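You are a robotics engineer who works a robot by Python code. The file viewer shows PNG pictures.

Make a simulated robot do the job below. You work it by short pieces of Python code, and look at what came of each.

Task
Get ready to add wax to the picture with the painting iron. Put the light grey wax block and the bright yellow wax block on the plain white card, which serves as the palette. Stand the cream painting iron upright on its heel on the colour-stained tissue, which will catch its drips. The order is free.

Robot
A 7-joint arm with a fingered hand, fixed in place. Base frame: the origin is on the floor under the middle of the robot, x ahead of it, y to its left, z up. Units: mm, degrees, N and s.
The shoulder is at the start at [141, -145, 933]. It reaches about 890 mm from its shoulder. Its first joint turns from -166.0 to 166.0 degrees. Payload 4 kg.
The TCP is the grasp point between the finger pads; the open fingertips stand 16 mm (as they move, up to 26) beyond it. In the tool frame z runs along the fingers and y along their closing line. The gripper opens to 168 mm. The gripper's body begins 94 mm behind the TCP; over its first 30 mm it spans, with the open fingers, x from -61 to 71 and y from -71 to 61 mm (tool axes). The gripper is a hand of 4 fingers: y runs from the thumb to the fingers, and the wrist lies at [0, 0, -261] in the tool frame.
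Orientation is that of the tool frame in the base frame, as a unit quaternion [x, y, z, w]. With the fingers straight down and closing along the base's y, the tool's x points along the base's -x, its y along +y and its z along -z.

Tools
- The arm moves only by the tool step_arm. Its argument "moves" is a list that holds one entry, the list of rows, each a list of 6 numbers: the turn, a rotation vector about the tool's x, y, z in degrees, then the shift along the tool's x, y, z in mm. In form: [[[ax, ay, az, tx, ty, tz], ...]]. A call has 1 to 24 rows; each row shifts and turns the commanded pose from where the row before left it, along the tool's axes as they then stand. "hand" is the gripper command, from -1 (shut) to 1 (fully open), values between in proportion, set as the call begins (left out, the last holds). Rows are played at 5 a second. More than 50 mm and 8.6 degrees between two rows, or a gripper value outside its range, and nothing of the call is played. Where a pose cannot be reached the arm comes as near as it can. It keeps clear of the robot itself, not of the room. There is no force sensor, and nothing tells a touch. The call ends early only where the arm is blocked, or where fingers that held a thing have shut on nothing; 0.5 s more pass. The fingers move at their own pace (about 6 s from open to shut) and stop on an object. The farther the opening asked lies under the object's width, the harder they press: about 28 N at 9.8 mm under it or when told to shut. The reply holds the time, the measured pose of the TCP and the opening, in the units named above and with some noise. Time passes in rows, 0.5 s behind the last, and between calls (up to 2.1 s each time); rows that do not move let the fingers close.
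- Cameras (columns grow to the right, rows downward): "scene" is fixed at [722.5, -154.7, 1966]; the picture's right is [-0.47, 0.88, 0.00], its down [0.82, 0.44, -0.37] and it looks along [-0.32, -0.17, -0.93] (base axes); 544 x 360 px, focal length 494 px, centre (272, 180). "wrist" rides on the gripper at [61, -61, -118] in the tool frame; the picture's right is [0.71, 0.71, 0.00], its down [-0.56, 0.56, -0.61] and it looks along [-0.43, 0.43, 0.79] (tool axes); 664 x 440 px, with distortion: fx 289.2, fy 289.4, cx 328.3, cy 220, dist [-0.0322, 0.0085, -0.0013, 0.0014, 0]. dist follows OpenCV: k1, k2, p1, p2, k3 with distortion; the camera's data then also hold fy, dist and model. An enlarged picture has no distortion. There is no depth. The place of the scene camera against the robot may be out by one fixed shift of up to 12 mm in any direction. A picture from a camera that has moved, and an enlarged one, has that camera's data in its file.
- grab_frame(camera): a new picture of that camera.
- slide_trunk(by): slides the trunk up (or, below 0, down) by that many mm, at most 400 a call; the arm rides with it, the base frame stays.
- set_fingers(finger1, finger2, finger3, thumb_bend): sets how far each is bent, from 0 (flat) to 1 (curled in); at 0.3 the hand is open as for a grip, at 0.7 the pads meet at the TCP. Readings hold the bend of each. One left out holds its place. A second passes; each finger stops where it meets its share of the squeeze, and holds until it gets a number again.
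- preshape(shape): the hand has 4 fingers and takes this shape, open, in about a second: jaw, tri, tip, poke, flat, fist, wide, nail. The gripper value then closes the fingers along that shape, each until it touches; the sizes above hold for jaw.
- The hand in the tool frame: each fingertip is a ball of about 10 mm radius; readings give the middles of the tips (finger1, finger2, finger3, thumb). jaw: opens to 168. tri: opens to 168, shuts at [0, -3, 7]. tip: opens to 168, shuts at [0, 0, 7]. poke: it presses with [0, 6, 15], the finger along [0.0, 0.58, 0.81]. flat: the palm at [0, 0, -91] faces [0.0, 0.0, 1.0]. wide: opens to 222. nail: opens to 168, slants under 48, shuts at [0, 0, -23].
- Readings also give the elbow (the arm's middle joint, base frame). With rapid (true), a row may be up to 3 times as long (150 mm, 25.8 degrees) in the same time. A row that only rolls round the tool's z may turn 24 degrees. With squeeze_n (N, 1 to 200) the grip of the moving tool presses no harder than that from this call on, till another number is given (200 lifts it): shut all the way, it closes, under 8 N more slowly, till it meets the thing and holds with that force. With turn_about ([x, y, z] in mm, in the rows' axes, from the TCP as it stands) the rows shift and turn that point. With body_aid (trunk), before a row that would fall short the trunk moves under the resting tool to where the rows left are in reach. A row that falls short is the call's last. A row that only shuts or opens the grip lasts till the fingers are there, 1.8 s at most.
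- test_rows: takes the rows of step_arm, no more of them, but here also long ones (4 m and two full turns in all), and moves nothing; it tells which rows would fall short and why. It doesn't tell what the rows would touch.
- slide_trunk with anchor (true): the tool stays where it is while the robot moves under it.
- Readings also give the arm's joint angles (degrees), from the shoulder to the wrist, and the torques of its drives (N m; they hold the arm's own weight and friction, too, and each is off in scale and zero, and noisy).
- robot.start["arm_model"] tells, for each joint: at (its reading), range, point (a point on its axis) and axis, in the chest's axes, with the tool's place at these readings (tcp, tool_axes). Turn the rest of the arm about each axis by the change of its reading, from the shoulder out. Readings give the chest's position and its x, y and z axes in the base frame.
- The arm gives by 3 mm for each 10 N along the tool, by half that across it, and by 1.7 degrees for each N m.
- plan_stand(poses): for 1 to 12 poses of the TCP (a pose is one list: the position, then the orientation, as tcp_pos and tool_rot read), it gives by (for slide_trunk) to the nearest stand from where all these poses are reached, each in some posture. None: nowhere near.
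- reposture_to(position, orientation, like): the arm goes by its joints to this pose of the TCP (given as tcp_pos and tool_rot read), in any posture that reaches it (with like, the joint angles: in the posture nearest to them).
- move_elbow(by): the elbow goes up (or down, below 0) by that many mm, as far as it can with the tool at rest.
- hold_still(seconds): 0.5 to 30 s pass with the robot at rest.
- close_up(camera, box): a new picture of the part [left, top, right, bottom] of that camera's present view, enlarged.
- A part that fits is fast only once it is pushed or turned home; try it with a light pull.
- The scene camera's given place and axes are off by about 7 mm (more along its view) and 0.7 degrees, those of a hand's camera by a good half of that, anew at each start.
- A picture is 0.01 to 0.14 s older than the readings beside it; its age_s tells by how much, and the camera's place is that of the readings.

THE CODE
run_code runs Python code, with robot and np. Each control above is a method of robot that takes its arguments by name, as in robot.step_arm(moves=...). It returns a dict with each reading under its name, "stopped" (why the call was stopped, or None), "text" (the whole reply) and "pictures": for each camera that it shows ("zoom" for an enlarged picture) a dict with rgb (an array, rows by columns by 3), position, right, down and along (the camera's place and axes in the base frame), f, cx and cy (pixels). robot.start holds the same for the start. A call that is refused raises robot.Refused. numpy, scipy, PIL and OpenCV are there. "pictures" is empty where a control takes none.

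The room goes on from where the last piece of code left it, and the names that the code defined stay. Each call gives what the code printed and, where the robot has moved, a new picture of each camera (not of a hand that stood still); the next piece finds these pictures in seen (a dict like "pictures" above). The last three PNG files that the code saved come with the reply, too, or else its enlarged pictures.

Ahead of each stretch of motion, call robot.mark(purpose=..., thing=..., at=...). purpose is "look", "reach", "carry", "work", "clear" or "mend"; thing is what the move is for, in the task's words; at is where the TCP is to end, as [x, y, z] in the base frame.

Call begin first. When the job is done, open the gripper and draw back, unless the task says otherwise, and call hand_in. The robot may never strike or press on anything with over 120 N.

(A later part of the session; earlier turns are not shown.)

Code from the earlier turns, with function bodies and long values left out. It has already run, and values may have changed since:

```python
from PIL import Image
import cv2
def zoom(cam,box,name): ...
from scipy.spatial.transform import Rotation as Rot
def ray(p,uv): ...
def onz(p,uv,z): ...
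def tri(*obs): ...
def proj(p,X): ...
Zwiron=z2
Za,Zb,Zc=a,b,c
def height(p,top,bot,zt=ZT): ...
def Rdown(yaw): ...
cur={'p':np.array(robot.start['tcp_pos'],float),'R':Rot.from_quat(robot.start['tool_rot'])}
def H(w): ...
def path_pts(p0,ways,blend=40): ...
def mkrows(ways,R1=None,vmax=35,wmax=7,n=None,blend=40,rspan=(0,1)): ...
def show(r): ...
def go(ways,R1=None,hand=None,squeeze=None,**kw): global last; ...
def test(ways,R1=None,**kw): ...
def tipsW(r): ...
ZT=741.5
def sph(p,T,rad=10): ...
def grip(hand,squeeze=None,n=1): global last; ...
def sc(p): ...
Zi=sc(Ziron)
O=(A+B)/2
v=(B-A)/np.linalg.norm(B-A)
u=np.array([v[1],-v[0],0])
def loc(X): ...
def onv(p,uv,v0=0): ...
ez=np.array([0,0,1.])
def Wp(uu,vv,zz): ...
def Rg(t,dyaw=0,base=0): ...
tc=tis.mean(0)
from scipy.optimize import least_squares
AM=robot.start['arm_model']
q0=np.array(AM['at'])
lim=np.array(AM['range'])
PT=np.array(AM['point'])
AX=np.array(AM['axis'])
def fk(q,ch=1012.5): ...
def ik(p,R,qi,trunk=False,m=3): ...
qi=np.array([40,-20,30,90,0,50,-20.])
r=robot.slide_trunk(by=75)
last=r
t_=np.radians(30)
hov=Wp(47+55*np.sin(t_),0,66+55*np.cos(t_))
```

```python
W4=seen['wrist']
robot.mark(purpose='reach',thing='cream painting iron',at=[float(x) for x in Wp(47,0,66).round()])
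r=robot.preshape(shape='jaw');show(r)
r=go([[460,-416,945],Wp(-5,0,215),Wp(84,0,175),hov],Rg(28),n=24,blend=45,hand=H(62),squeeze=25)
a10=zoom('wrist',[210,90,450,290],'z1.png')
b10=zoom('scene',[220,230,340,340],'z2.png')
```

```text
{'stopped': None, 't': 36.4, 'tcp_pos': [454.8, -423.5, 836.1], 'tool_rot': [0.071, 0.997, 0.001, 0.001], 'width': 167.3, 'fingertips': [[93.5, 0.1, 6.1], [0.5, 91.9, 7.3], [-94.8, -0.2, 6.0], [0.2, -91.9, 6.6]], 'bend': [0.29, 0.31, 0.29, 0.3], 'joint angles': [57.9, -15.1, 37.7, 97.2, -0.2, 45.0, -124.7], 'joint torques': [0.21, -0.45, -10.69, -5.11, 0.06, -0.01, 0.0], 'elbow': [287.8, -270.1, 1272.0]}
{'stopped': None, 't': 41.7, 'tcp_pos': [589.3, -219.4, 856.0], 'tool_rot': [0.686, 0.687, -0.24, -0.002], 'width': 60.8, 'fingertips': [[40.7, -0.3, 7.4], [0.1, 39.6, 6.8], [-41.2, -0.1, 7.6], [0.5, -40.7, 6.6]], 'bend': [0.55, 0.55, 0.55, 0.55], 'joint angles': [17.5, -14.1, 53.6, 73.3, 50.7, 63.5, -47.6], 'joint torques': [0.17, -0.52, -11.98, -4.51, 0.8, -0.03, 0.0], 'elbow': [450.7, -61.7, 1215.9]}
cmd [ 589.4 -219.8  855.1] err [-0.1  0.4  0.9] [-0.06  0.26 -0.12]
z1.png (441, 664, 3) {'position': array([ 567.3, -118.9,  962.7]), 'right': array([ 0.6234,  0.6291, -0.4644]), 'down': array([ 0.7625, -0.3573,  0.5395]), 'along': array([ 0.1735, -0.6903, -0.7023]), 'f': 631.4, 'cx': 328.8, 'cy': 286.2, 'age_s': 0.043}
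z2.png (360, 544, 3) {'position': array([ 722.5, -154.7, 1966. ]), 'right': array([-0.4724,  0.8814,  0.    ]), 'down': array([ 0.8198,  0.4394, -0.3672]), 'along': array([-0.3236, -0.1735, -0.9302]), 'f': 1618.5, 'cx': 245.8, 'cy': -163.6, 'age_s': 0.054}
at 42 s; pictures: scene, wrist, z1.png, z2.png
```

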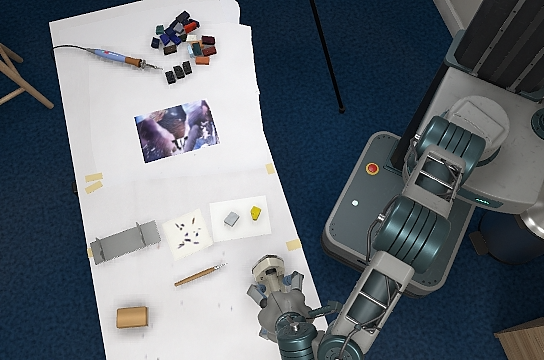

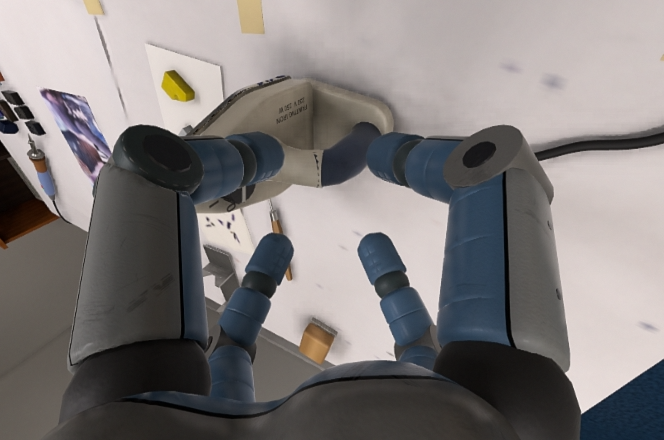

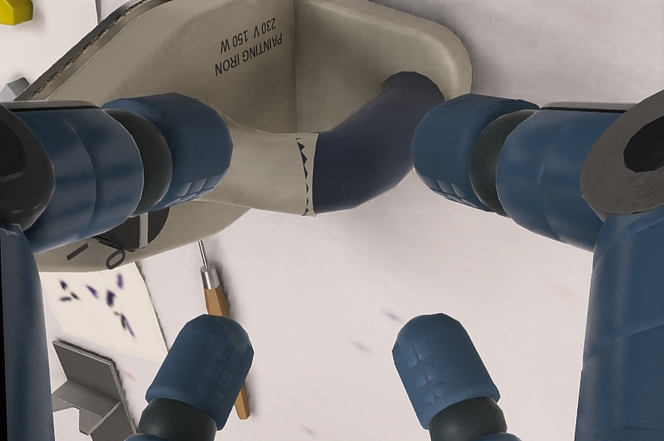

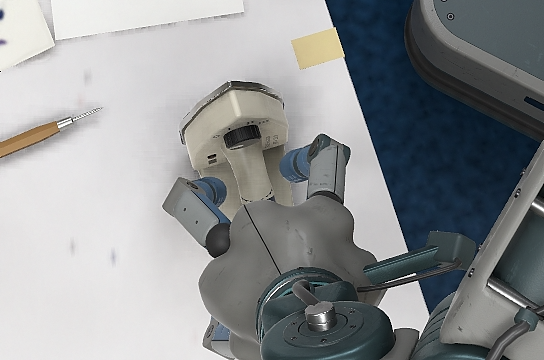

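```python
W5=seen['wrist']
for nm,(p1,p2) in dict(neck=((240,125),(240,207)),neck2=((275,133),(275,211)),ring=((317,133),(315,214)),b1=((335,127),(362,203)),b2=((358,109),(405,177)),base=((384,82),(443,100))).items():
    m=(np.array(p1)+p2)/2;X=onv(a10,m);d=(X-a10['position'])@a10['along'];print(nm,loc(X),loc(onv(a10,m,2)),'dia',round(np.linalg.norm(np.array(p1)-p2)*d/a10['f'],1))
print('ring c',[ (loc(x[0]),x[1]) for x in [tri((a10,(316,173)),(Zi,(306,261))),tri((a10,(316,173)),(Zwiron,(245,335))),tri((a10,(316,173)),(Zwiron,(245,335)),(Zi,(306,261)))]])
print('heel inner corner',loc(onz(W5,(308,80),ZT+8)),'heel back',loc(onz(W5,(393,125),ZT+4)))
print('dial',loc(onv(a10,(144,246))),loc(onv(a10,(144,215))),loc(tri((a10,(144,246)),(Zi,(255,164)))[0]),tri((a10,(144,246)),(Zi,(255,164)))[1])
print('O mark',loc(tri((a10,(116,259)),(Zi,(230,142)))[0]),tri((a10,(116,259)),(Zi,(230,142)))[1])
print('tips',[loc(T) for T in tipsW(last)])
print('scribe',onz(a10,(241,418),ZT+4),onz(sc(Zb),(54,342),ZT+4))
c10=zoom('wrist',[170,60,410,220],'z1.png')
```

```text
neck [27.6 -0.  81.8] [30.  2. 85.] dia 24.5
neck2 [38.8  0.  80.1] [40.9  2.  83.3] dia 22.9
ring [49.9 -0.  75.2] [51.7  2.  78.5] dia 23.7
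b1 [55.8  0.  65.8] [57.5  2.  69.4] dia 24.2
b2 [58.4 -0.  47.1] [60.   2.  51.1] dia 26.4
base [50.6  0.  -0.2] [52.4  2.   4.9] dia 23.2
ring c [(array([53.1,  1.1, 78.1]), [1.8, 1.8]), (array([52.7,  4.4, 79.8]), [1.3, 1.3]), (array([53.4,  2.1, 77.4]), [2.1, 2.2, 2.2])]
heel inner corner [ 0.3 35.1  8. ] heel back [72.6  9.8  4. ]
dial [ 30.8  -0.  128.3] [ 21.1  -0.  117. ] [ 20.7  -9.5 118.4] [0.4, 0.4]
O mark [ 10.5 -16.2 120.1] [0.4, 0.4]
tips [array([96.5, 29.4, 94.8]), array([ 96.5, -27.5,  95.3]), array([ 45.4, -28.9, 121.3]), array([ 46.4,  29.3, 122. ])]
scribe [ 669.04435227 -471.46405692  745.5       ] [ 667.96752847 -464.38748752  745.5       ]
z1.png (441, 664, 3) {'position': array([ 567.3, -118.9,  962.7]), 'right': array([ 0.6234,  0.6291, -0.4644]), 'down': array([ 0.7625, -0.3573,  0.5395]), 'along': array([ 0.1735, -0.6903, -0.7023]), 'f': 783.8, 'cx': 439.0, 'cy': 440.2, 'age_s': 0.043}
at 42 s; pictures: z1.png
```

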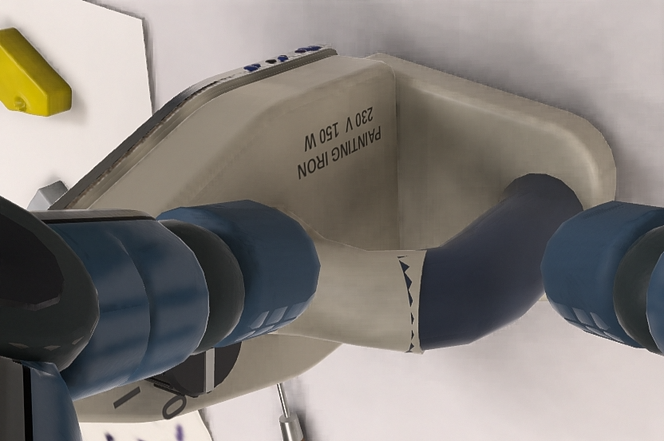

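```python
gp_=Wp(50.5,1.2,70.5)
robot.mark(purpose='reach',thing='cream painting iron',at=[float(x) for x in gp_.round()])
r=go([gp_],Rg(34),n=8)
a11=zoom('wrist',[190,90,470,310],'z1.png')
b11=zoom('scene',[225,240,315,320],'z2.png')
print([loc(T) for T in tipsW(last)])
```

```text
{'stopped': None, 't': 43.7, 'tcp_pos': [572.5, -236.2, 813.7], 'tool_rot': [0.677, 0.676, -0.29, 0.0], 'width': 60.8, 'fingertips': [[40.7, -0.3, 7.4], [0.1, 39.6, 6.8], [-41.2, -0.1, 7.6], [0.5, -40.7, 6.6]], 'bend': [0.55, 0.55, 0.55, 0.55], 'joint angles': [16.7, -13.6, 62.0, 71.3, 53.9, 59.2, -47.5], 'joint torques': [0.13, -0.19, -11.9, -4.47, 1.18, 0.07, -0.11], 'elbow': [468.1, -57.5, 1178.3]}
cmd [ 571.5 -235.9  812. ] err [ 1.  -0.3  1.7] [-0.23  0.16  0.1 ]
z1.png (441, 664, 3) {'position': array([ 556.7, -126.7,  912. ]), 'right': array([ 0.5883,  0.5893, -0.5538]), 'down': array([ 0.7987, -0.3167,  0.5116]), 'along': array([ 0.1261, -0.7433, -0.657 ]), 'f': 572.4, 'cx': 329.2, 'cy': 260.0, 'age_s': 0.029}
z2.png (360, 544, 3) {'position': array([ 722.5, -154.7, 1966. ]), 'right': array([-0.4724,  0.8814,  0.    ]), 'down': array([ 0.8198,  0.4394, -0.3672]), 'along': array([-0.3236, -0.1735, -0.9302]), 'f': 2225.5, 'cx': 281.0, 'cy': -270.0, 'age_s': 0.041}
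[array([70.6, 29.3, 50.2]), array([ 70.6, -27.7,  51. ]), array([ 22.5, -28.8,  82.1]), array([23.6, 29.4, 82.5])]
at 44 s; pictures: scene, wrist, z1.png, z2.png
```

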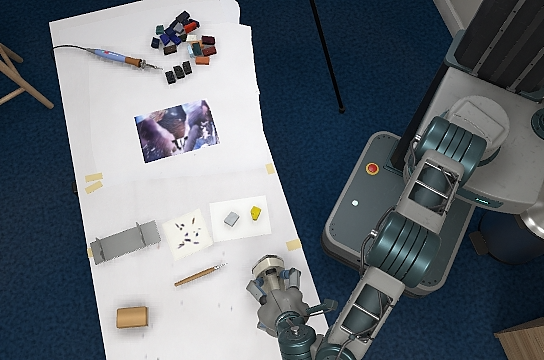

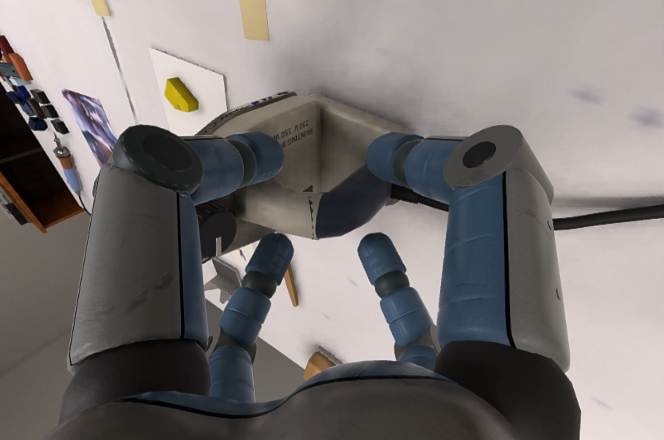

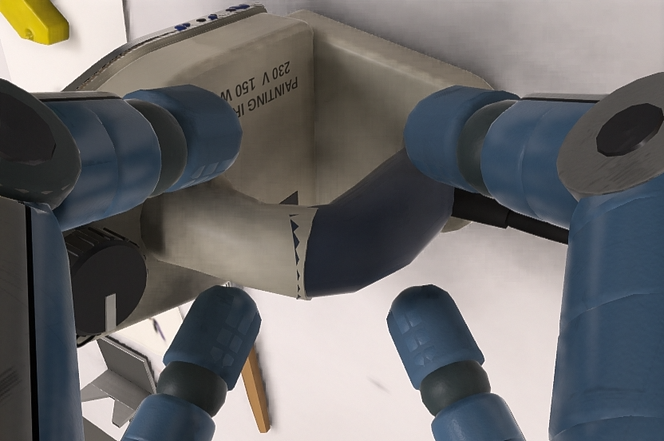

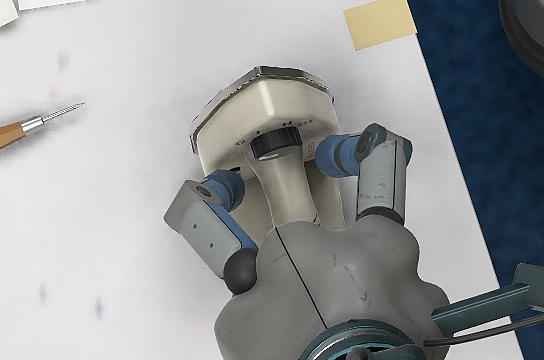

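```python
gp_=Wp(48,1.2,65)
r=go([gp_],n=3,hand=H(55))
r=grip(-1,squeeze=28,n=5)
a12=zoom('wrist',[190,90,470,310],'z1.png')
b12=zoom('scene',[225,240,315,320],'z2.png')
print([loc(T) for T in tipsW(last)])
```

```text
{'stopped': None, 't': 44.6, 'tcp_pos': [570.4, -236.2, 806.9], 'tool_rot': [0.678, 0.676, -0.29, 0.001], 'width': 54.4, 'fingertips': [[36.7, -0.2, 5.9], [-0.1, 35.9, 6.6], [-37.3, -0.9, 6.4], [-0.5, -37.0, 6.9]], 'bend': [0.57, 0.57, 0.57, 0.57], 'joint angles': [16.9, -13.6, 62.1, 72.1, 52.6, 58.5, -46.1], 'joint torques': [0.48, -0.49, -12.16, -3.89, 0.99, 0.0, 0.0], 'elbow': [467.7, -62.2, 1178.3]}
cmd [ 569.7 -237.6  806.5] err [0.7 1.4 0.4] [-0.31  0.11  0.21]
{'stopped': None, 't': 47.4, 'tcp_pos': [570.4, -236.3, 807.0], 'tool_rot': [0.677, 0.677, -0.289, -0.001], 'width': 35.4, 'fingertips': [[26.1, 0.0, 4.7], [0.3, 25.1, 5.2], [-22.7, -0.2, 4.6], [-0.1, -22.5, 5.2]], 'bend': [0.62, 0.63, 0.65, 0.62], 'joint angles': [17.0, -13.6, 62.1, 72.1, 52.6, 58.7, -46.3], 'joint torques': [0.74, -0.56, -13.08, -4.31, 1.64, -0.04, 0.01], 'elbow': [467.7, -62.2, 1178.3]}
z1.png (441, 664, 3) {'position': array([ 555.1, -129.2,  906.7]), 'right': array([ 0.5876,  0.5898, -0.5539]), 'down': array([ 0.7994, -0.3171,  0.5104]), 'along': array([ 0.1253, -0.7427, -0.6578]), 'f': 572.4, 'cx': 329.2, 'cy': 260.0, 'age_s': 0.039}
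z2.png (360, 544, 3) {'position': array([ 722.5, -154.7, 1966. ]), 'right': array([-0.4724,  0.8814,  0.    ]), 'down': array([ 0.8198,  0.4394, -0.3672]), 'along': array([-0.3236, -0.1735, -0.9302]), 'f': 2225.5, 'cx': 281.0, 'cy': -270.0, 'age_s': 0.051}
[array([62.2, 20.2, 51.4]), array([ 61.5, -15.8,  51.2]), array([ 33.4, -14.3,  70.6]), array([33.2, 17.5, 70. ])]
at 47 s; pictures: scene, wrist, z1.png, z2.png
```

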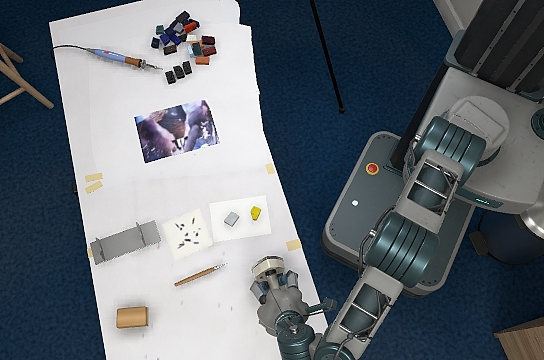

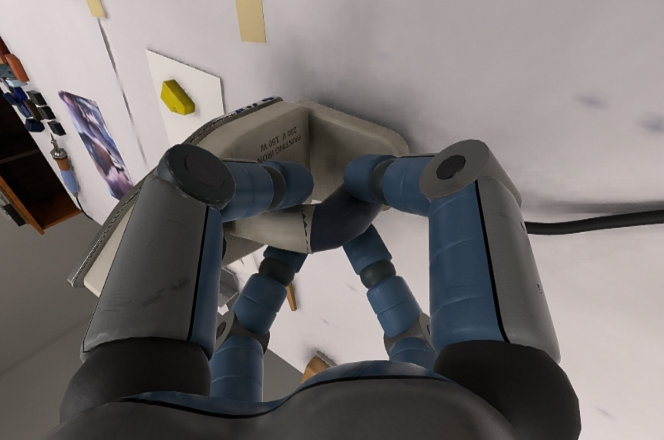

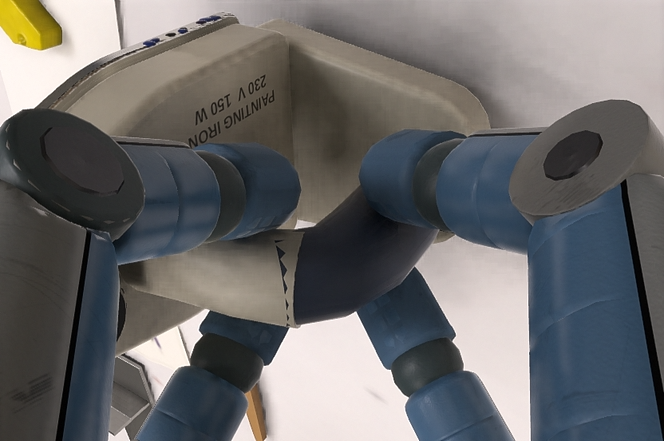

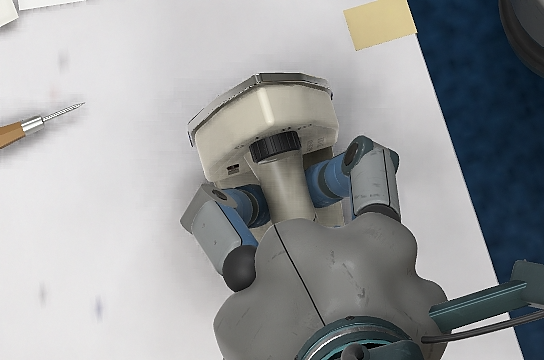

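```python
grip_state=dict(last);Wg=seen['wrist']
u2=Rot.from_euler('z',26,degrees=True).apply(u)
place=tc+18*u2+65*ez;print(place)
robot.mark(purpose='carry',thing='cream painting iron',at=[float(x) for x in place.round()])
mid=gp_+(place-gp_)*0.45+75*ez
rows,_,_=mkrows([gp_+70*ez+[0,-8,0],mid],Rg(34,12),n=14,blend=45,rspan=(0.2,1))
tt=robot.test_rows(moves=[rows])['text'];print(tt)
if tt.startswith('every row'):
    r=go([gp_+70*ez+[0,-8,0],mid],Rg(34,12),n=14,blend=45,rspan=(0.2,1))
    a13=zoom('wrist',[190,90,470,310],'z1.png')
```

```text
[ 548.22062498 -488.38445263  806.5       ]
every row is in reach
fingertips at the last pose, as now bent (base frame): [[552.0, -330.0, 868.0], [582.0, -350.0, 868.0], [565.0, -372.0, 887.0], [539.0, -355.0, 887.0]]
{'stopped': None, 't': 51.2, 'tcp_pos': [560.4, -351.4, 883.4], 'tool_rot': [0.603, 0.742, -0.291, 0.029], 'width': 35.5, 'fingertips': [[26.1, 0.0, 4.7], [-0.1, 25.0, 4.7], [-20.6, -0.3, 4.2], [-0.7, -20.9, 4.1]], 'bend': [0.63, 0.63, 0.65, 0.62], 'joint angles': [23.4, -10.6, 52.4, 73.8, 57.7, 51.7, -72.0], 'joint torques': [0.38, -0.39, -13.28, -5.31, 1.78, -0.68, 0.01], 'elbow': [437.3, -118.5, 1217.4]}
cmd [ 560.  -350.5  881.5] err [ 0.4 -0.9  1.9] [0.12 0.1  0.15]
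z1.png (441, 664, 3) {'position': array([ 524.6, -247.6,  981.8]), 'right': array([ 0.4534,  0.6936, -0.5597]), 'down': array([ 0.8494, -0.146 ,  0.5071]), 'along': array([ 0.2701, -0.7054, -0.6554]), 'f': 572.4, 'cx': 329.2, 'cy': 260.0, 'age_s': 0.022}
at 51 s; pictures: scene, wrist, z1.png
```

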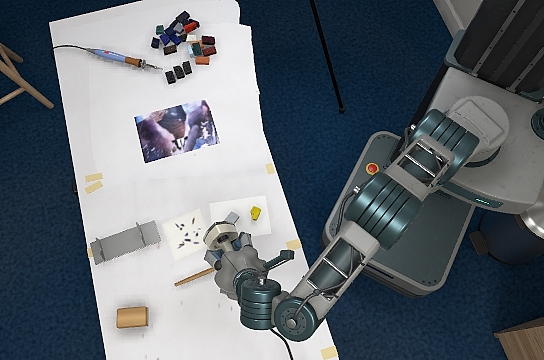

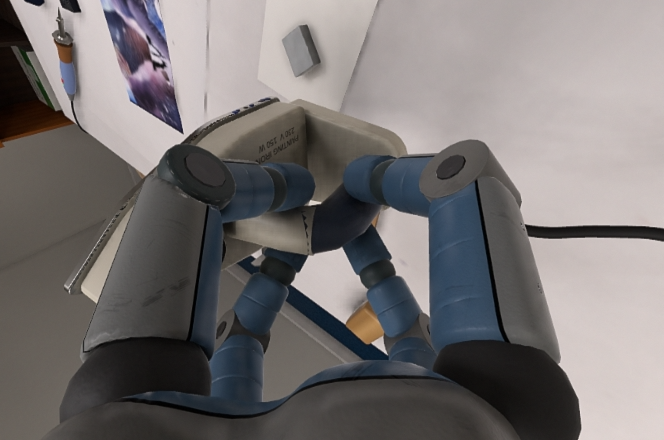

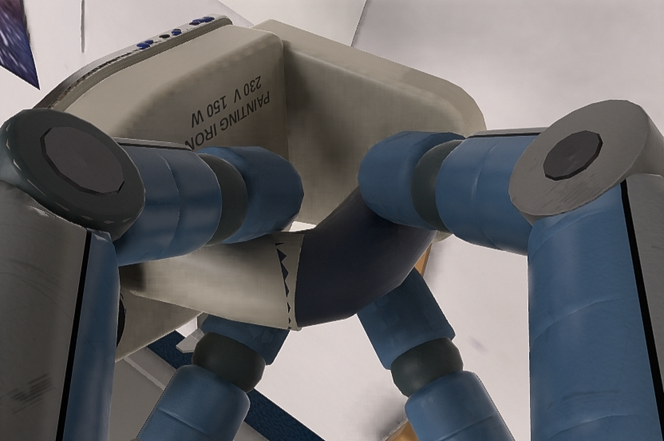

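```python
W6=seen['wrist'];mid_state=dict(last)
b13=zoom('scene',[178,205,268,265],'z2.png')
c13=zoom('wrist',[40,80,340,310],'z3.png')
def crop(p,box,k=4): return cv2.resize(p['rgb'][box[1]:box[3],box[0]:box[2]],None,fx=k,fy=k,interpolation=cv2.INTER_CUBIC)
im=np.vstack([crop(c10,(220,30,460,180),3),crop(a11,(140,0,380,150),3),crop(a13,(120,0,360,150),3)])
Image.fromarray(im).save('z1.png')
```

```text
z2.png (360, 544, 3) {'position': array([ 722.5, -154.7, 1966. ]), 'right': array([-0.4724,  0.8814,  0.    ]), 'down': array([ 0.8198,  0.4394, -0.3672]), 'along': array([-0.3236, -0.1735, -0.9302]), 'f': 2967.3, 'cx': 566.0, 'cy': -150.0, 'age_s': 0.1}
z3.png (441, 664, 3) {'position': array([ 524.8, -247.8,  981.7]), 'right': array([ 0.453 ,  0.6939, -0.5597]), 'down': array([ 0.8495, -0.1456,  0.5071]), 'along': array([ 0.2704, -0.7052, -0.6555]), 'f': 538.1, 'cx': 597.9, 'cy': 267.1, 'age_s': 0.022}
at 51 s; pictures: z2.png, z3.png, z1.png
```

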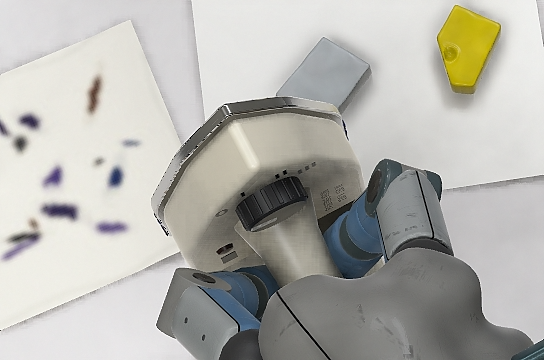

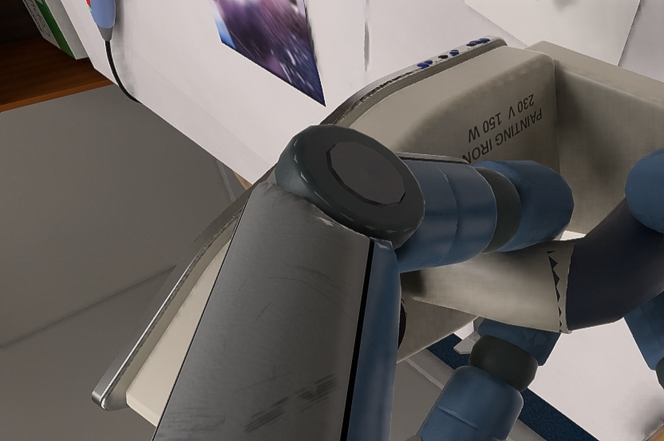

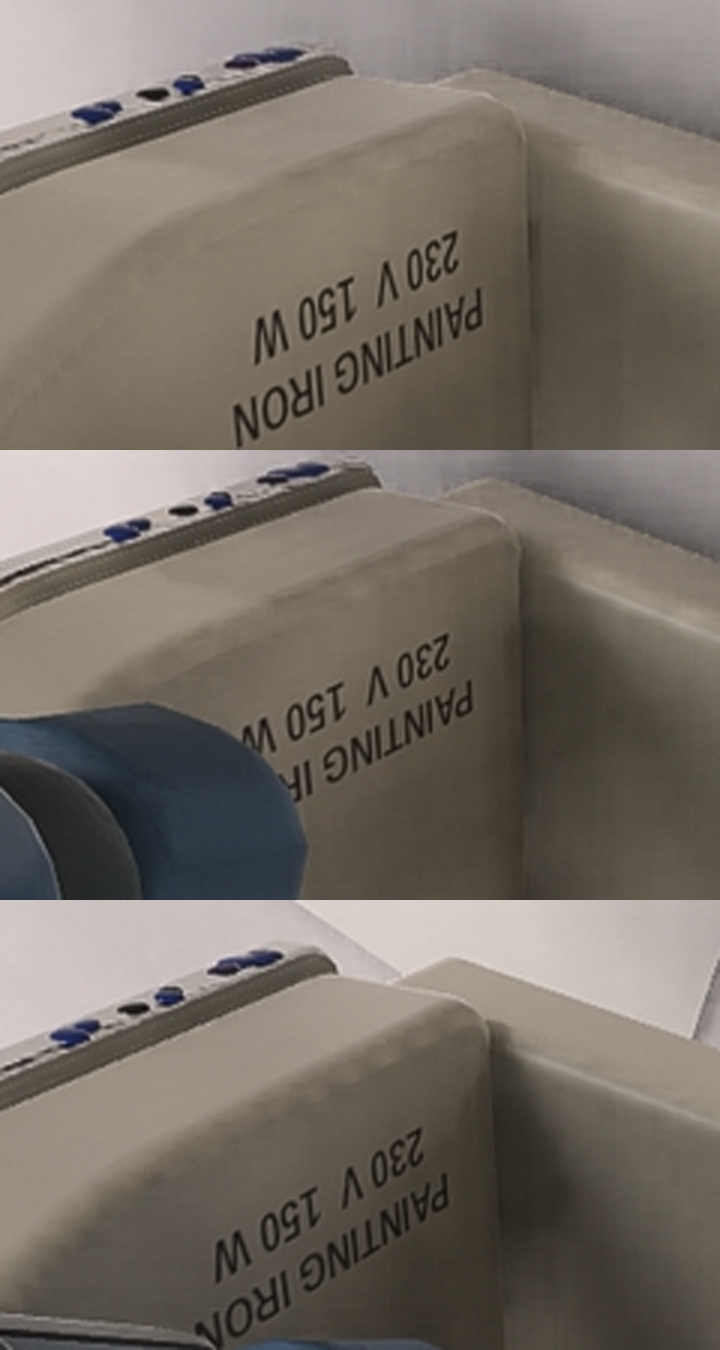

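```python
A_=lambda x,y:(c10,(220+x/3,30+y/3))
B_=lambda x,y:(a11,(140+x/3,(y-450)/3))
C_=lambda x,y:(a13,(120+x/3,(y-900)/3))
Bs=sc(b13)
F={
'dark':([A_(153,94),B_(183,511),(Zwiron,(329,122))],[C_(133,1009)]),
'blueL':([A_(90,116),B_(120,534),(Zwiron,(320,133))],[C_(68,1038)]),
'blueR':([A_(285,54),B_(311,469),(Zwiron,(345,110))],[C_(263,958)]),
'two':([A_(458,232),B_(450,635)],[C_(422,1129)]),
'P':([A_(481,290),B_(472,681)],[C_(447,1173)]),
'W':([A_(254,364),B_(246,757)],[C_(214,1283)]),
'heelc':([A_(476,68),B_(488,478),(Zwiron,(358,112))],[C_(455,957)]),
'ring':([(a10,(316,173)),(a11,(310,252)),(Zi,(306,261))],[(a13,(300,280))]),
'tip':([(Zi,(256,50))],[(c13,(104,406)),(Bs,(230,112))]),
'ridge':([(Zi,(271,106))],[(Bs,(255,169))]),
'O':([(Zi,(230,142)),(a10,(116,259))],[(Bs,(221,212))]),
'I':([(Zi,(254,129)),(a10,(77,251))],[(Bs,(242,194))]),
'lamp':([(Zi,(222,179))],[(Bs,(225,249))]),
'III':([(Zi,(317,116))],[(Bs,(307,167))]),
}
names=list(F);init={n:(tri(*F[n][0])[0] if len(F[n][0])>1 else onz(Zi,F[n][0][0][1],ZT+{'tip':160,'ridge':145,'lamp':70,'III':100}[n])) for n in names}
c0=Wp(48,1.2,65)
def res(x):
    R=Rot.from_rotvec(np.radians(x[:3]));t=x[3:6];out=[]
    for i,n in enumerate(names):
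        X=x[6+3*i:9+3*i];Xn=R.apply(X-c0)+t
        for XX,obs in((X,F[n][0]),(Xn,F[n][1])):
            for p,uv in obs:
                o,d=ray(p,uv);out+=list(np.cross(XX-o,d))
        out+=list(0.01*(X-init[n]))
        if n in('tip','ridge','ring'): out.append(0.5*((X-O)@v-1))
    return np.array(out)
s=least_squares(res,np.r_[0,0,12,mid,np.concatenate([init[n] for n in names])])
print(s.x[:6].round(2),np.sqrt(np.mean(s.fun**2)))
for i,n in enumerate(names): print(n,loc(s.x[6+3*i:9+3*i]))
Ri=Rot.from_rotvec(np.radians(s.x[:3]));ti=s.x[3:6]
up=Ri.apply(ez);u12=Rot.from_euler('z',12,degrees=True).apply(u);v12=np.cross(ez,u12)
print('lean u,v',np.degrees(up@u12),np.degrees(up@v12),'heading',np.degrees(np.arctan2(*Ri.apply(u)[[1,0]])))
for q in[(0,-35,0),(0,35,0),(72,-12,0),(72,12,0)]: print((Ri.apply(Wp(*q)-c0)+ti).round(1))
```

```text
[  -3.41    4.09   12.28  560.81 -352.67  886.14] 0.3871144497403829
dark [-13.1  40.3  42.9]
blueL [-12.3  40.4  52.4]
blueR [-11.9  40.3  24.9]
two [ 8.8 27.8 29. ]
P [ 8.1 21.5 24.4]
W [ 6.9 24.1 59.1]
heelc [-4.4 35.9  2.8]
ring [51.7  1.6 77.9]
tip [-12.5   1.5 154.1]
ridge [  8.2   0.4 148.4]
O [ 10.6 -16.4 120. ]
I [ 10.6  -6.9 131.5]
lamp [ 14.4 -21.6  71.4]
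III [ 11.4  17.2 122.7]
lean u,v 5.2068190980805635 -1.0055048511967226 heading 57.20809858019028
[ 561.1 -416.8  825.1]
[ 502.4 -378.8  826.4]
[ 580.7 -344.1  819. ]
[ 560.5 -331.   819.4]
at 51 s; pictures: none, as the robot has not moved
```

```python
Rt=Rot.from_euler('z',25,degrees=True)
anchor=Ri.apply(Wp(31,0.5,0)-c0)+ti
D=Rt*Ri.inv()
pm=cur['p']+[0.4,-0.5,1.0]
Rp=D*cur['R'];pp=tc+[0,0,1.5]+D.apply(pm-anchor)-[0.8,-0.5,1.0];print(pp)
ways=[pp+[0,3,72],pp+[0,0,10]]
rows,_,_=mkrows(ways,Rp,n=16,blend=45,rspan=(0,0.65))
tt=robot.test_rows(moves=[rows])['text'];print(tt)
if tt.startswith('every row'):
    robot.mark(purpose='carry',thing='cream painting iron',at=[float(x) for x in pp.round()])
    r=go(ways,Rp,n=16,blend=45,rspan=(0,0.65))
    a14=zoom('wrist',[190,50,470,270],'z1.png')
    b14=zoom('scene',[120,185,270,305],'z2.png')
```

```text
[ 546.1616106  -486.82542485  803.46794265]
every row is in reach
fingertips at the last pose, as now bent (base frame): [[534.0, -467.0, 801.0], [568.0, -481.0, 802.0], [555.0, -506.0, 818.0], [527.0, -495.0, 818.0]]
{'stopped': None, 't': 55.0, 'tcp_pos': [546.8, -486.0, 813.5], 'tool_rot': [0.526, 0.814, -0.238, 0.062], 'width': 35.9, 'fingertips': [[26.1, 0.0, 4.7], [-0.1, 25.0, 4.7], [-20.6, -0.3, 4.2], [-0.7, -20.9, 4.1]], 'bend': [0.63, 0.63, 0.65, 0.62], 'joint angles': [35.4, -5.8, 59.1, 71.3, 36.2, 37.5, -79.4], 'joint torques': [0.38, -0.22, -14.25, -6.16, 1.64, -0.66, -0.05], 'elbow': [408.1, -213.9, 1189.4]}
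cmd [ 546.2 -486.8  813.5] err [0.6 0.8 0. ] [-0.35  0.12  0.19]
z1.png (441, 664, 3) {'position': array([ 482.3, -402.3,  915. ]), 'right': array([ 0.3155,  0.82  , -0.4775]), 'down': array([0.8317, 0.0033, 0.5552]), 'along': array([ 0.4569, -0.5723, -0.681 ]), 'f': 571.3, 'cx': 329.3, 'cy': 340.5, 'age_s': 0.016}
z2.png (360, 544, 3) {'position': array([ 722.5, -154.7, 1966. ]), 'right': array([-0.4724,  0.8814,  0.    ]), 'down': array([ 0.8198,  0.4394, -0.3672]), 'along': array([-0.3236, -0.1735, -0.9302]), 'f': 1483.6, 'cx': 503.0, 'cy': -15.0, 'age_s': 0.094}
at 55 s; pictures: scene, wrist, z1.png, z2.png
```

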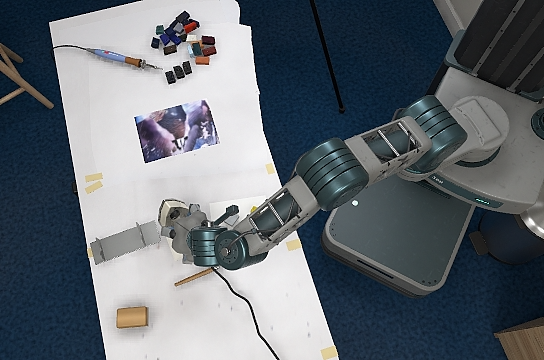

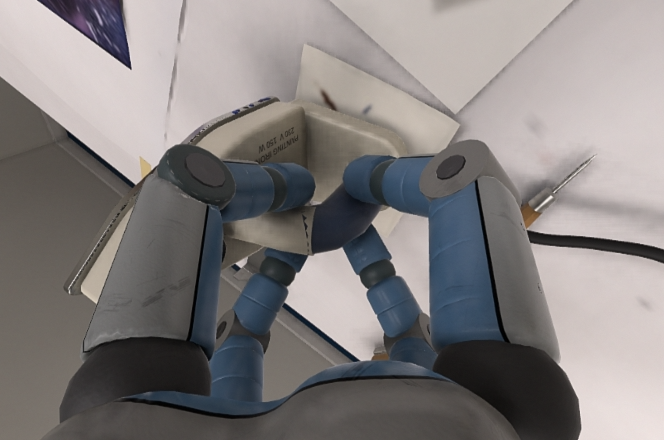

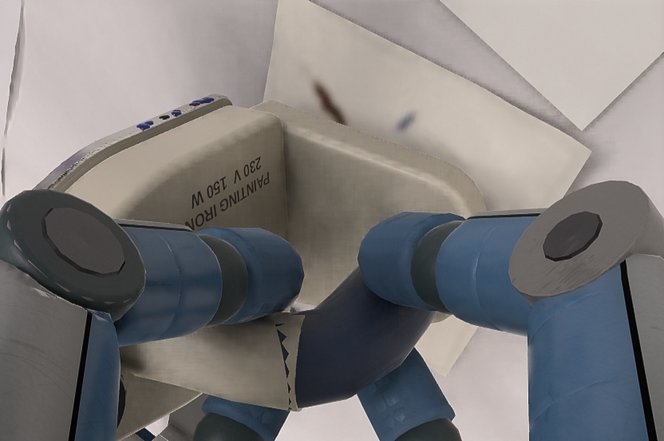

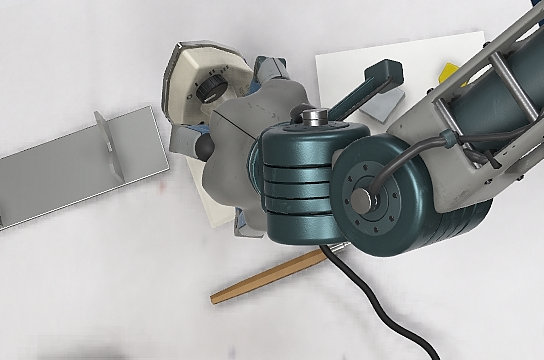

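```python
W7=seen['wrist']
T3=np.array([onz(W7,(305,43),ZT+1.5),onz(a14,(590,152),ZT+1.5),onz(a14,(444,377),ZT+1.5)]);print(T3.round(1),(T3[0]+T3[2])/2,tc)
dxy=(T3[0]+T3[2])/2-tc;dxy[2]=0;print(dxy)
if np.linalg.norm(dxy)<8:
    r=go([pp+dxy*0.5+[0,0,-1.0]],n=7)
    a15=zoom('wrist',[190,50,470,270],'z1.png')
```

```text
[[ 467.9 -514.4  743. ]
 [ 534.2 -434.   743. ]
 [ 615.3 -496.8  743. ]] [ 541.6262635  -505.59991482  743.        ] [ 542.3212788  -505.39026677  741.5       ]
[-0.69501531 -0.20964804  0.        ]
{'stopped': None, 't': 56.6, 'tcp_pos': [545.8, -486.1, 805.0], 'tool_rot': [0.526, 0.814, -0.239, 0.061], 'width': 35.8, 'fingertips': [[26.1, 0.0, 4.7], [-0.1, 25.0, 4.7], [-20.6, -0.3, 4.2], [-0.7, -20.9, 4.1]], 'bend': [0.63, 0.63, 0.65, 0.62], 'joint angles': [35.3, -5.8, 60.3, 71.1, 35.8, 36.7, -78.7], 'joint torques': [0.5, -0.16, -13.64, -6.11, 1.63, -0.65, -0.05], 'elbow': [407.1, -217.5, 1187.8]}
cmd [ 545.8 -486.9  802.5] err [-0.   0.8  2.5] [-0.2   0.15  0.15]
z1.png (441, 664, 3) {'position': array([ 482.5, -401.8,  907.8]), 'right': array([ 0.3142,  0.8206, -0.4774]), 'down': array([0.8318, 0.0044, 0.5551]), 'along': array([ 0.4576, -0.5714, -0.6813]), 'f': 571.3, 'cx': 329.3, 'cy': 340.5, 'age_s': 0.039}
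at 57 s; pictures: scene, wrist, z1.png
```

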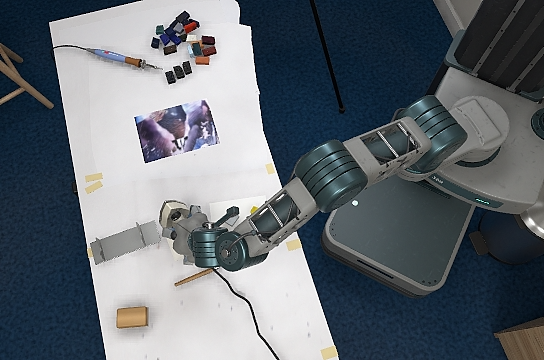

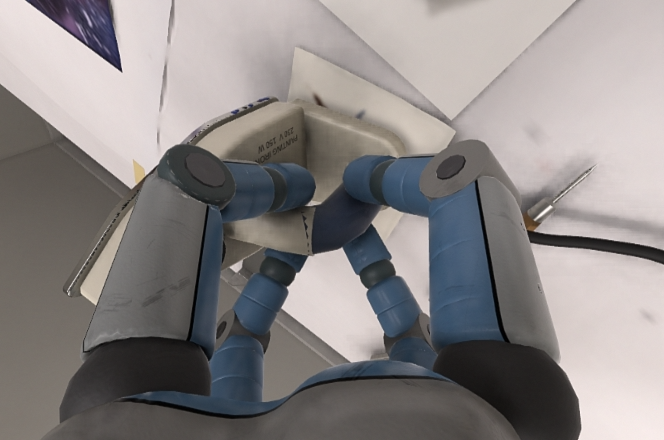

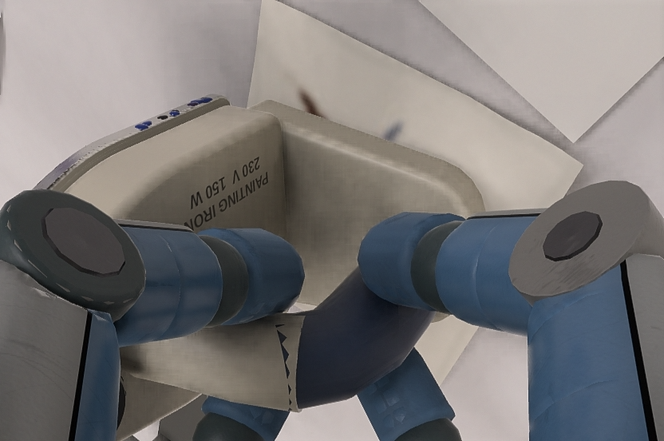

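```python
r=go([cur['p']+[0,0,-3.0]],n=3)
a16=zoom('wrist',[190,50,470,270],'z1.png')
```

```text
{'stopped': None, 't': 57.4, 'tcp_pos': [547.0, -486.4, 803.7], 'tool_rot': [0.526, 0.814, -0.239, 0.063], 'width': 36.5, 'fingertips': [[26.1, 0.0, 4.7], [-0.1, 25.0, 4.7], [-20.4, 0.4, 3.9], [-0.1, -19.9, 2.7]], 'bend': [0.63, 0.63, 0.66, 0.63], 'joint angles': [35.3, -5.7, 60.5, 71.1, 35.7, 36.5, -78.5], 'joint torques': [0.55, -0.17, -11.27, -4.78, 0.7, -0.3, -0.09], 'elbow': [409.6, -215.9, 1185.3]}
cmd [ 545.8 -486.9  799.5] err [1.2 0.5 4.2] [-0.32 -0.04  0.21]
z1.png (441, 664, 3) {'position': array([ 483.4, -401.4,  905.8]), 'right': array([ 0.3149,  0.8199, -0.4781]), 'down': array([0.8314, 0.0047, 0.5557]), 'along': array([ 0.4579, -0.5724, -0.6801]), 'f': 571.3, 'cx': 329.3, 'cy': 340.5, 'age_s': 0.038}
at 57 s; pictures: scene, wrist, z1.png
```

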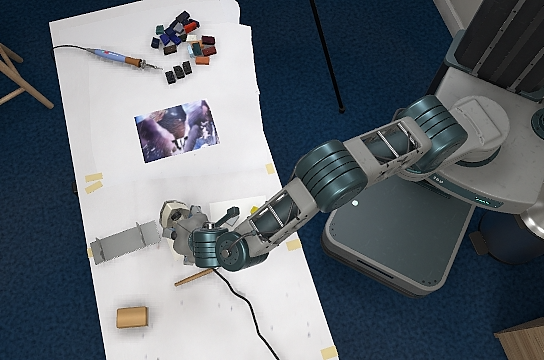

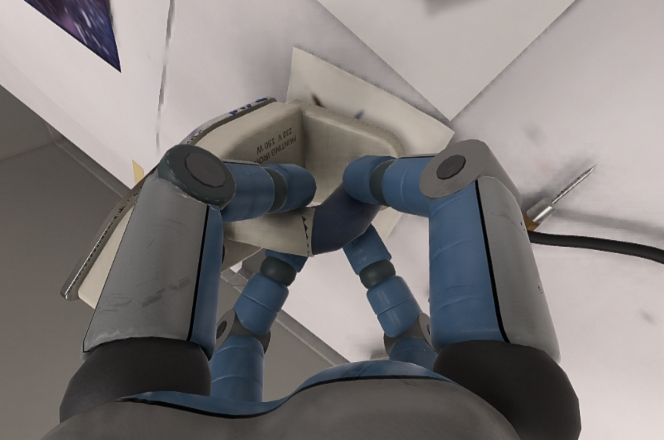

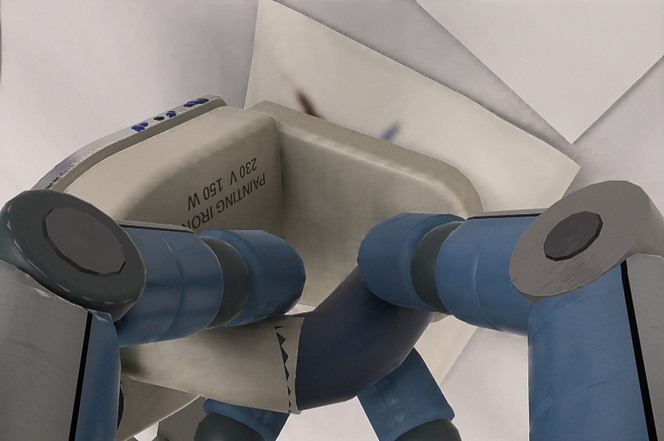

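```python
u3=Rt.apply(u);back=-cur['R'].apply([0,0,1])
end=cur['p']+5*u3+150*back
robot.mark(purpose='clear',thing='cream painting iron',at=[float(x) for x in end.round()])
rows,p_,R_=mkrows([cur['p']+5*u3+3*ez],n=4)
r=robot.step_arm(moves=[[[0]*6]*4+rows],hand=H(58));last=r;cur['p']=p_;show(r)
a17=zoom('wrist',[170,50,490,320],'z1.png')
```

```text
{'stopped': None, 't': 59.9, 'tcp_pos': [546.8, -482.2, 804.3], 'tool_rot': [0.524, 0.815, -0.24, 0.062], 'width': 57.9, 'fingertips': [[38.7, -0.1, 5.9], [-0.6, 38.9, 7.6], [-37.7, -0.5, 7.3], [0.3, -39.2, 6.4]], 'bend': [0.56, 0.56, 0.56, 0.56], 'joint angles': [35.0, -5.9, 60.1, 71.7, 35.9, 36.5, -78.2], 'joint torques': [-0.1, -0.47, -12.58, -5.19, 1.05, -0.25, -0.03], 'elbow': [408.3, -212.5, 1188.4]}
z1.png (441, 664, 3) {'position': array([ 483.9, -398.4,  906.4]), 'right': array([ 0.3139,  0.8197, -0.479 ]), 'down': array([0.8332, 0.0041, 0.5531]), 'along': array([ 0.4553, -0.5726, -0.6817]), 'f': 464.4, 'cx': 330.0, 'cy': 277.2, 'age_s': 0.017}
at 60 s; pictures: scene, wrist, z1.png
```

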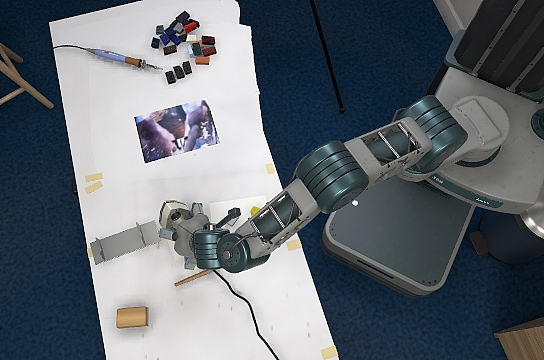

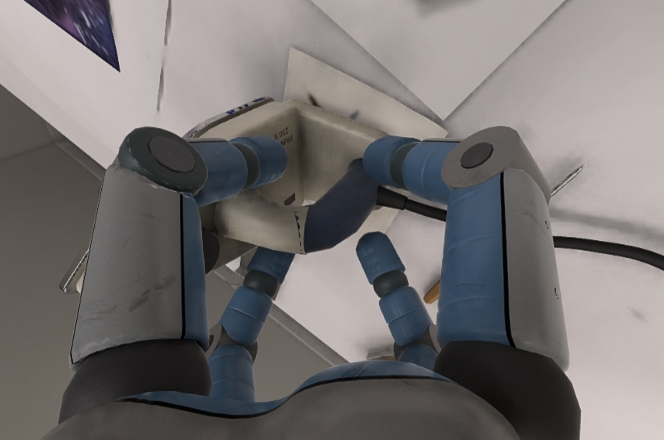

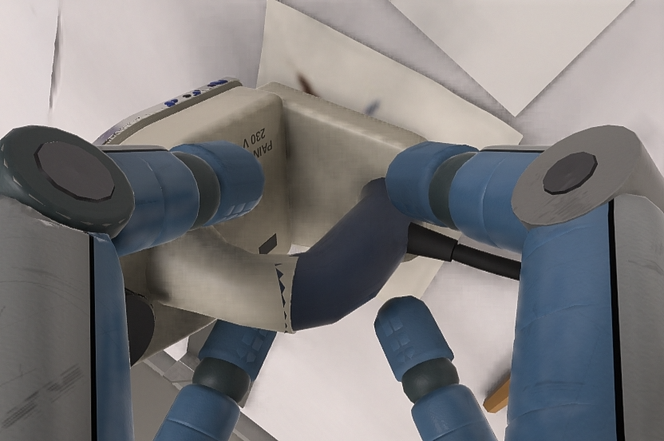

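```python
p1=cur['p']+55*back+6*u3
end=np.array([575,-330,975.]);Rend=Rg(15,20)
robot.mark(purpose='clear',thing='cream painting iron',at=[float(x) for x in end])
rows,_,_=mkrows([p1,p1+50*back,end],Rend,n=22,rspan=(0.4,1))
tt=robot.test_rows(moves=[rows])['text'];print(tt)
if tt.startswith('every row'):
    r=go([p1],n=5)
    r=go([p1+50*back,end],Rend,n=18,hand=1,rspan=(0.2,1))
    b18=zoom('scene',[130,180,290,300],'z1.png')
    a18=zoom('scene',[150,190,225,265],'z2.png')
```

```text
every row is in reach
fingertips at the last pose, as now bent (base frame): [[561.0, -297.0, 964.0], [611.0, -319.0, 963.0], [588.0, -367.0, 976.0], [538.0, -344.0, 977.0]]
{'stopped': None, 't': 61.5, 'tcp_pos': [557.3, -450.8, 851.7], 'tool_rot': [0.524, 0.815, -0.24, 0.062], 'width': 57.9, 'fingertips': [[38.7, -0.1, 5.9], [-0.6, 38.9, 7.6], [-37.7, -0.5, 7.3], [0.3, -39.2, 6.4]], 'bend': [0.56, 0.56, 0.56, 0.56], 'joint angles': [35.7, -11.2, 52.3, 75.8, 39.4, 41.3, -78.1], 'joint torques': [-0.28, -0.21, -11.99, -5.58, 1.03, -0.24, -0.11], 'elbow': [403.7, -192.0, 1218.6]}
cmd [ 558.1 -451.5  850.7] err [-0.8  0.7  1. ] [-0.2  -0.05 -0.07]
{'stopped': None, 't': 65.4, 'tcp_pos': [575.7, -329.0, 976.7], 'tool_rot': [0.57, 0.811, -0.129, 0.022], 'width': 167.6, 'fingertips': [[93.4, 1.1, 6.2], [0.1, 93.0, 6.9], [-93.8, 0.2, 7.0], [-0.6, -93.5, 7.0]], 'bend': [0.3, 0.3, 0.3, 0.3], 'joint angles': [30.2, -11.8, 33.3, 76.5, 40.8, 66.8, -76.5], 'joint torques': [-0.12, -0.53, -10.51, -5.9, 0.5, -0.07, -0.08], 'elbow': [371.2, -137.5, 1284.6]}
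cmd [ 575. -330.  975.] err [0.7 1.  1.7] [0.08 0.02 0.19]
z1.png (360, 544, 3) {'position': array([ 722.5, -154.7, 1966. ]), 'right': array([-0.4724,  0.8814,  0.    ]), 'down': array([ 0.8198,  0.4394, -0.3672]), 'along': array([-0.3236, -0.1735, -0.9302]), 'f': 1483.6, 'cx': 458.0, 'cy': 0.0, 'age_s': 0.085}
z2.png (360, 544, 3) {'position': array([ 722.5, -154.7, 1966. ]), 'right': array([-0.4724,  0.8814,  0.    ]), 'down': array([ 0.8198,  0.4394, -0.3672]), 'along': array([-0.3236, -0.1735, -0.9302]), 'f': 2373.8, 'cx': 677.6, 'cy': -48.0, 'age_s': 0.085}
at 65 s; pictures: scene, wrist, z1.png, z2.png
```

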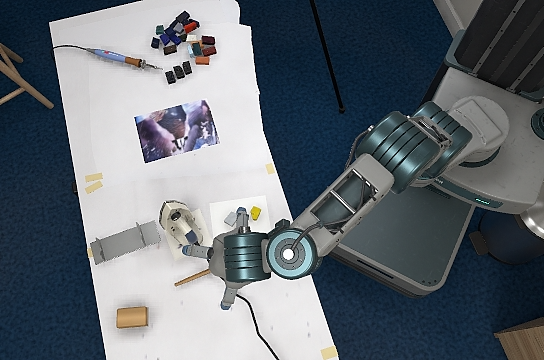

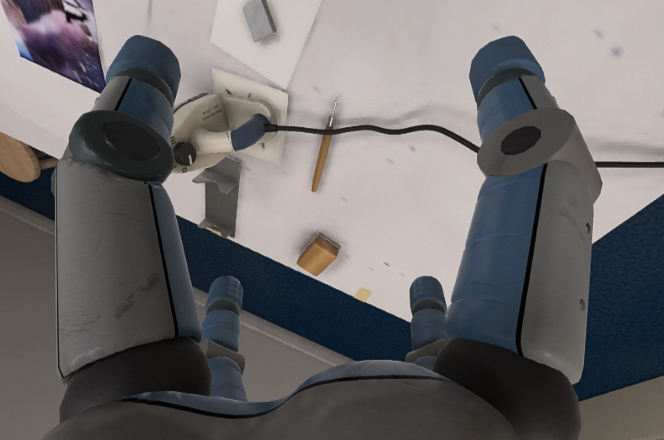

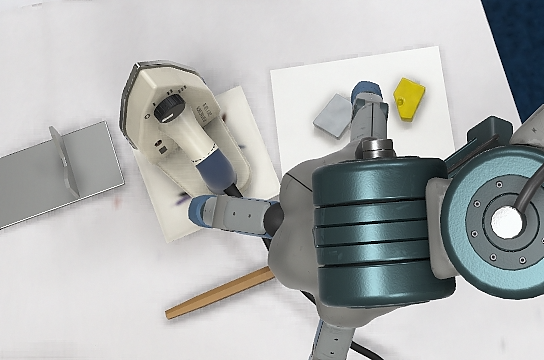

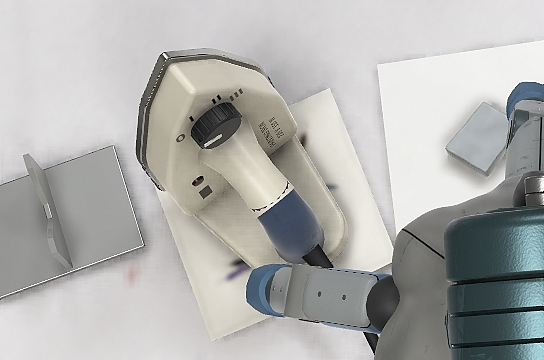

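```python
a19=zoom('wrist',[150,50,360,200],'z1.png')
print('scribe end',onz(sc(b18),(166,315),ZT+4),onz(sc(Zb),(54,342),ZT+4))
X=tc+[0,0,1.5]+Rt.apply(Wp(-12.5,1.5,154)-Wp(31,0.5,0));print('tip if upright',proj(sc(a18),X))
```

```text
z1.png (441, 664, 3) {'position': array([ 510.3, -264.6, 1091.1]), 'right': array([ 0.4095,  0.8743, -0.2607]), 'down': array([ 0.7828, -0.1899,  0.5927]), 'along': array([ 0.4686, -0.4468, -0.7621]), 'f': 832.4, 'cx': 548.3, 'cy': 497.9, 'age_s': 0.04}
scribe end [ 667.72531806 -463.91132095  745.5       ] [ 667.96752847 -464.38748752  745.5       ]
tip if upright [[165.26720054  56.18604963]]
at 65 s; pictures: z1.png
```

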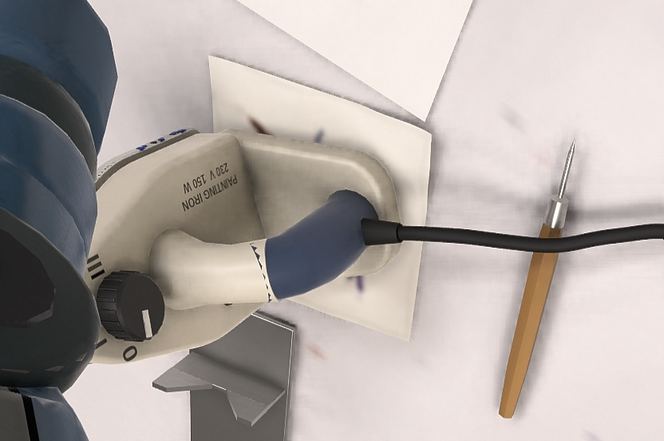

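Request:
hand_in()

```text
Handed in.
```

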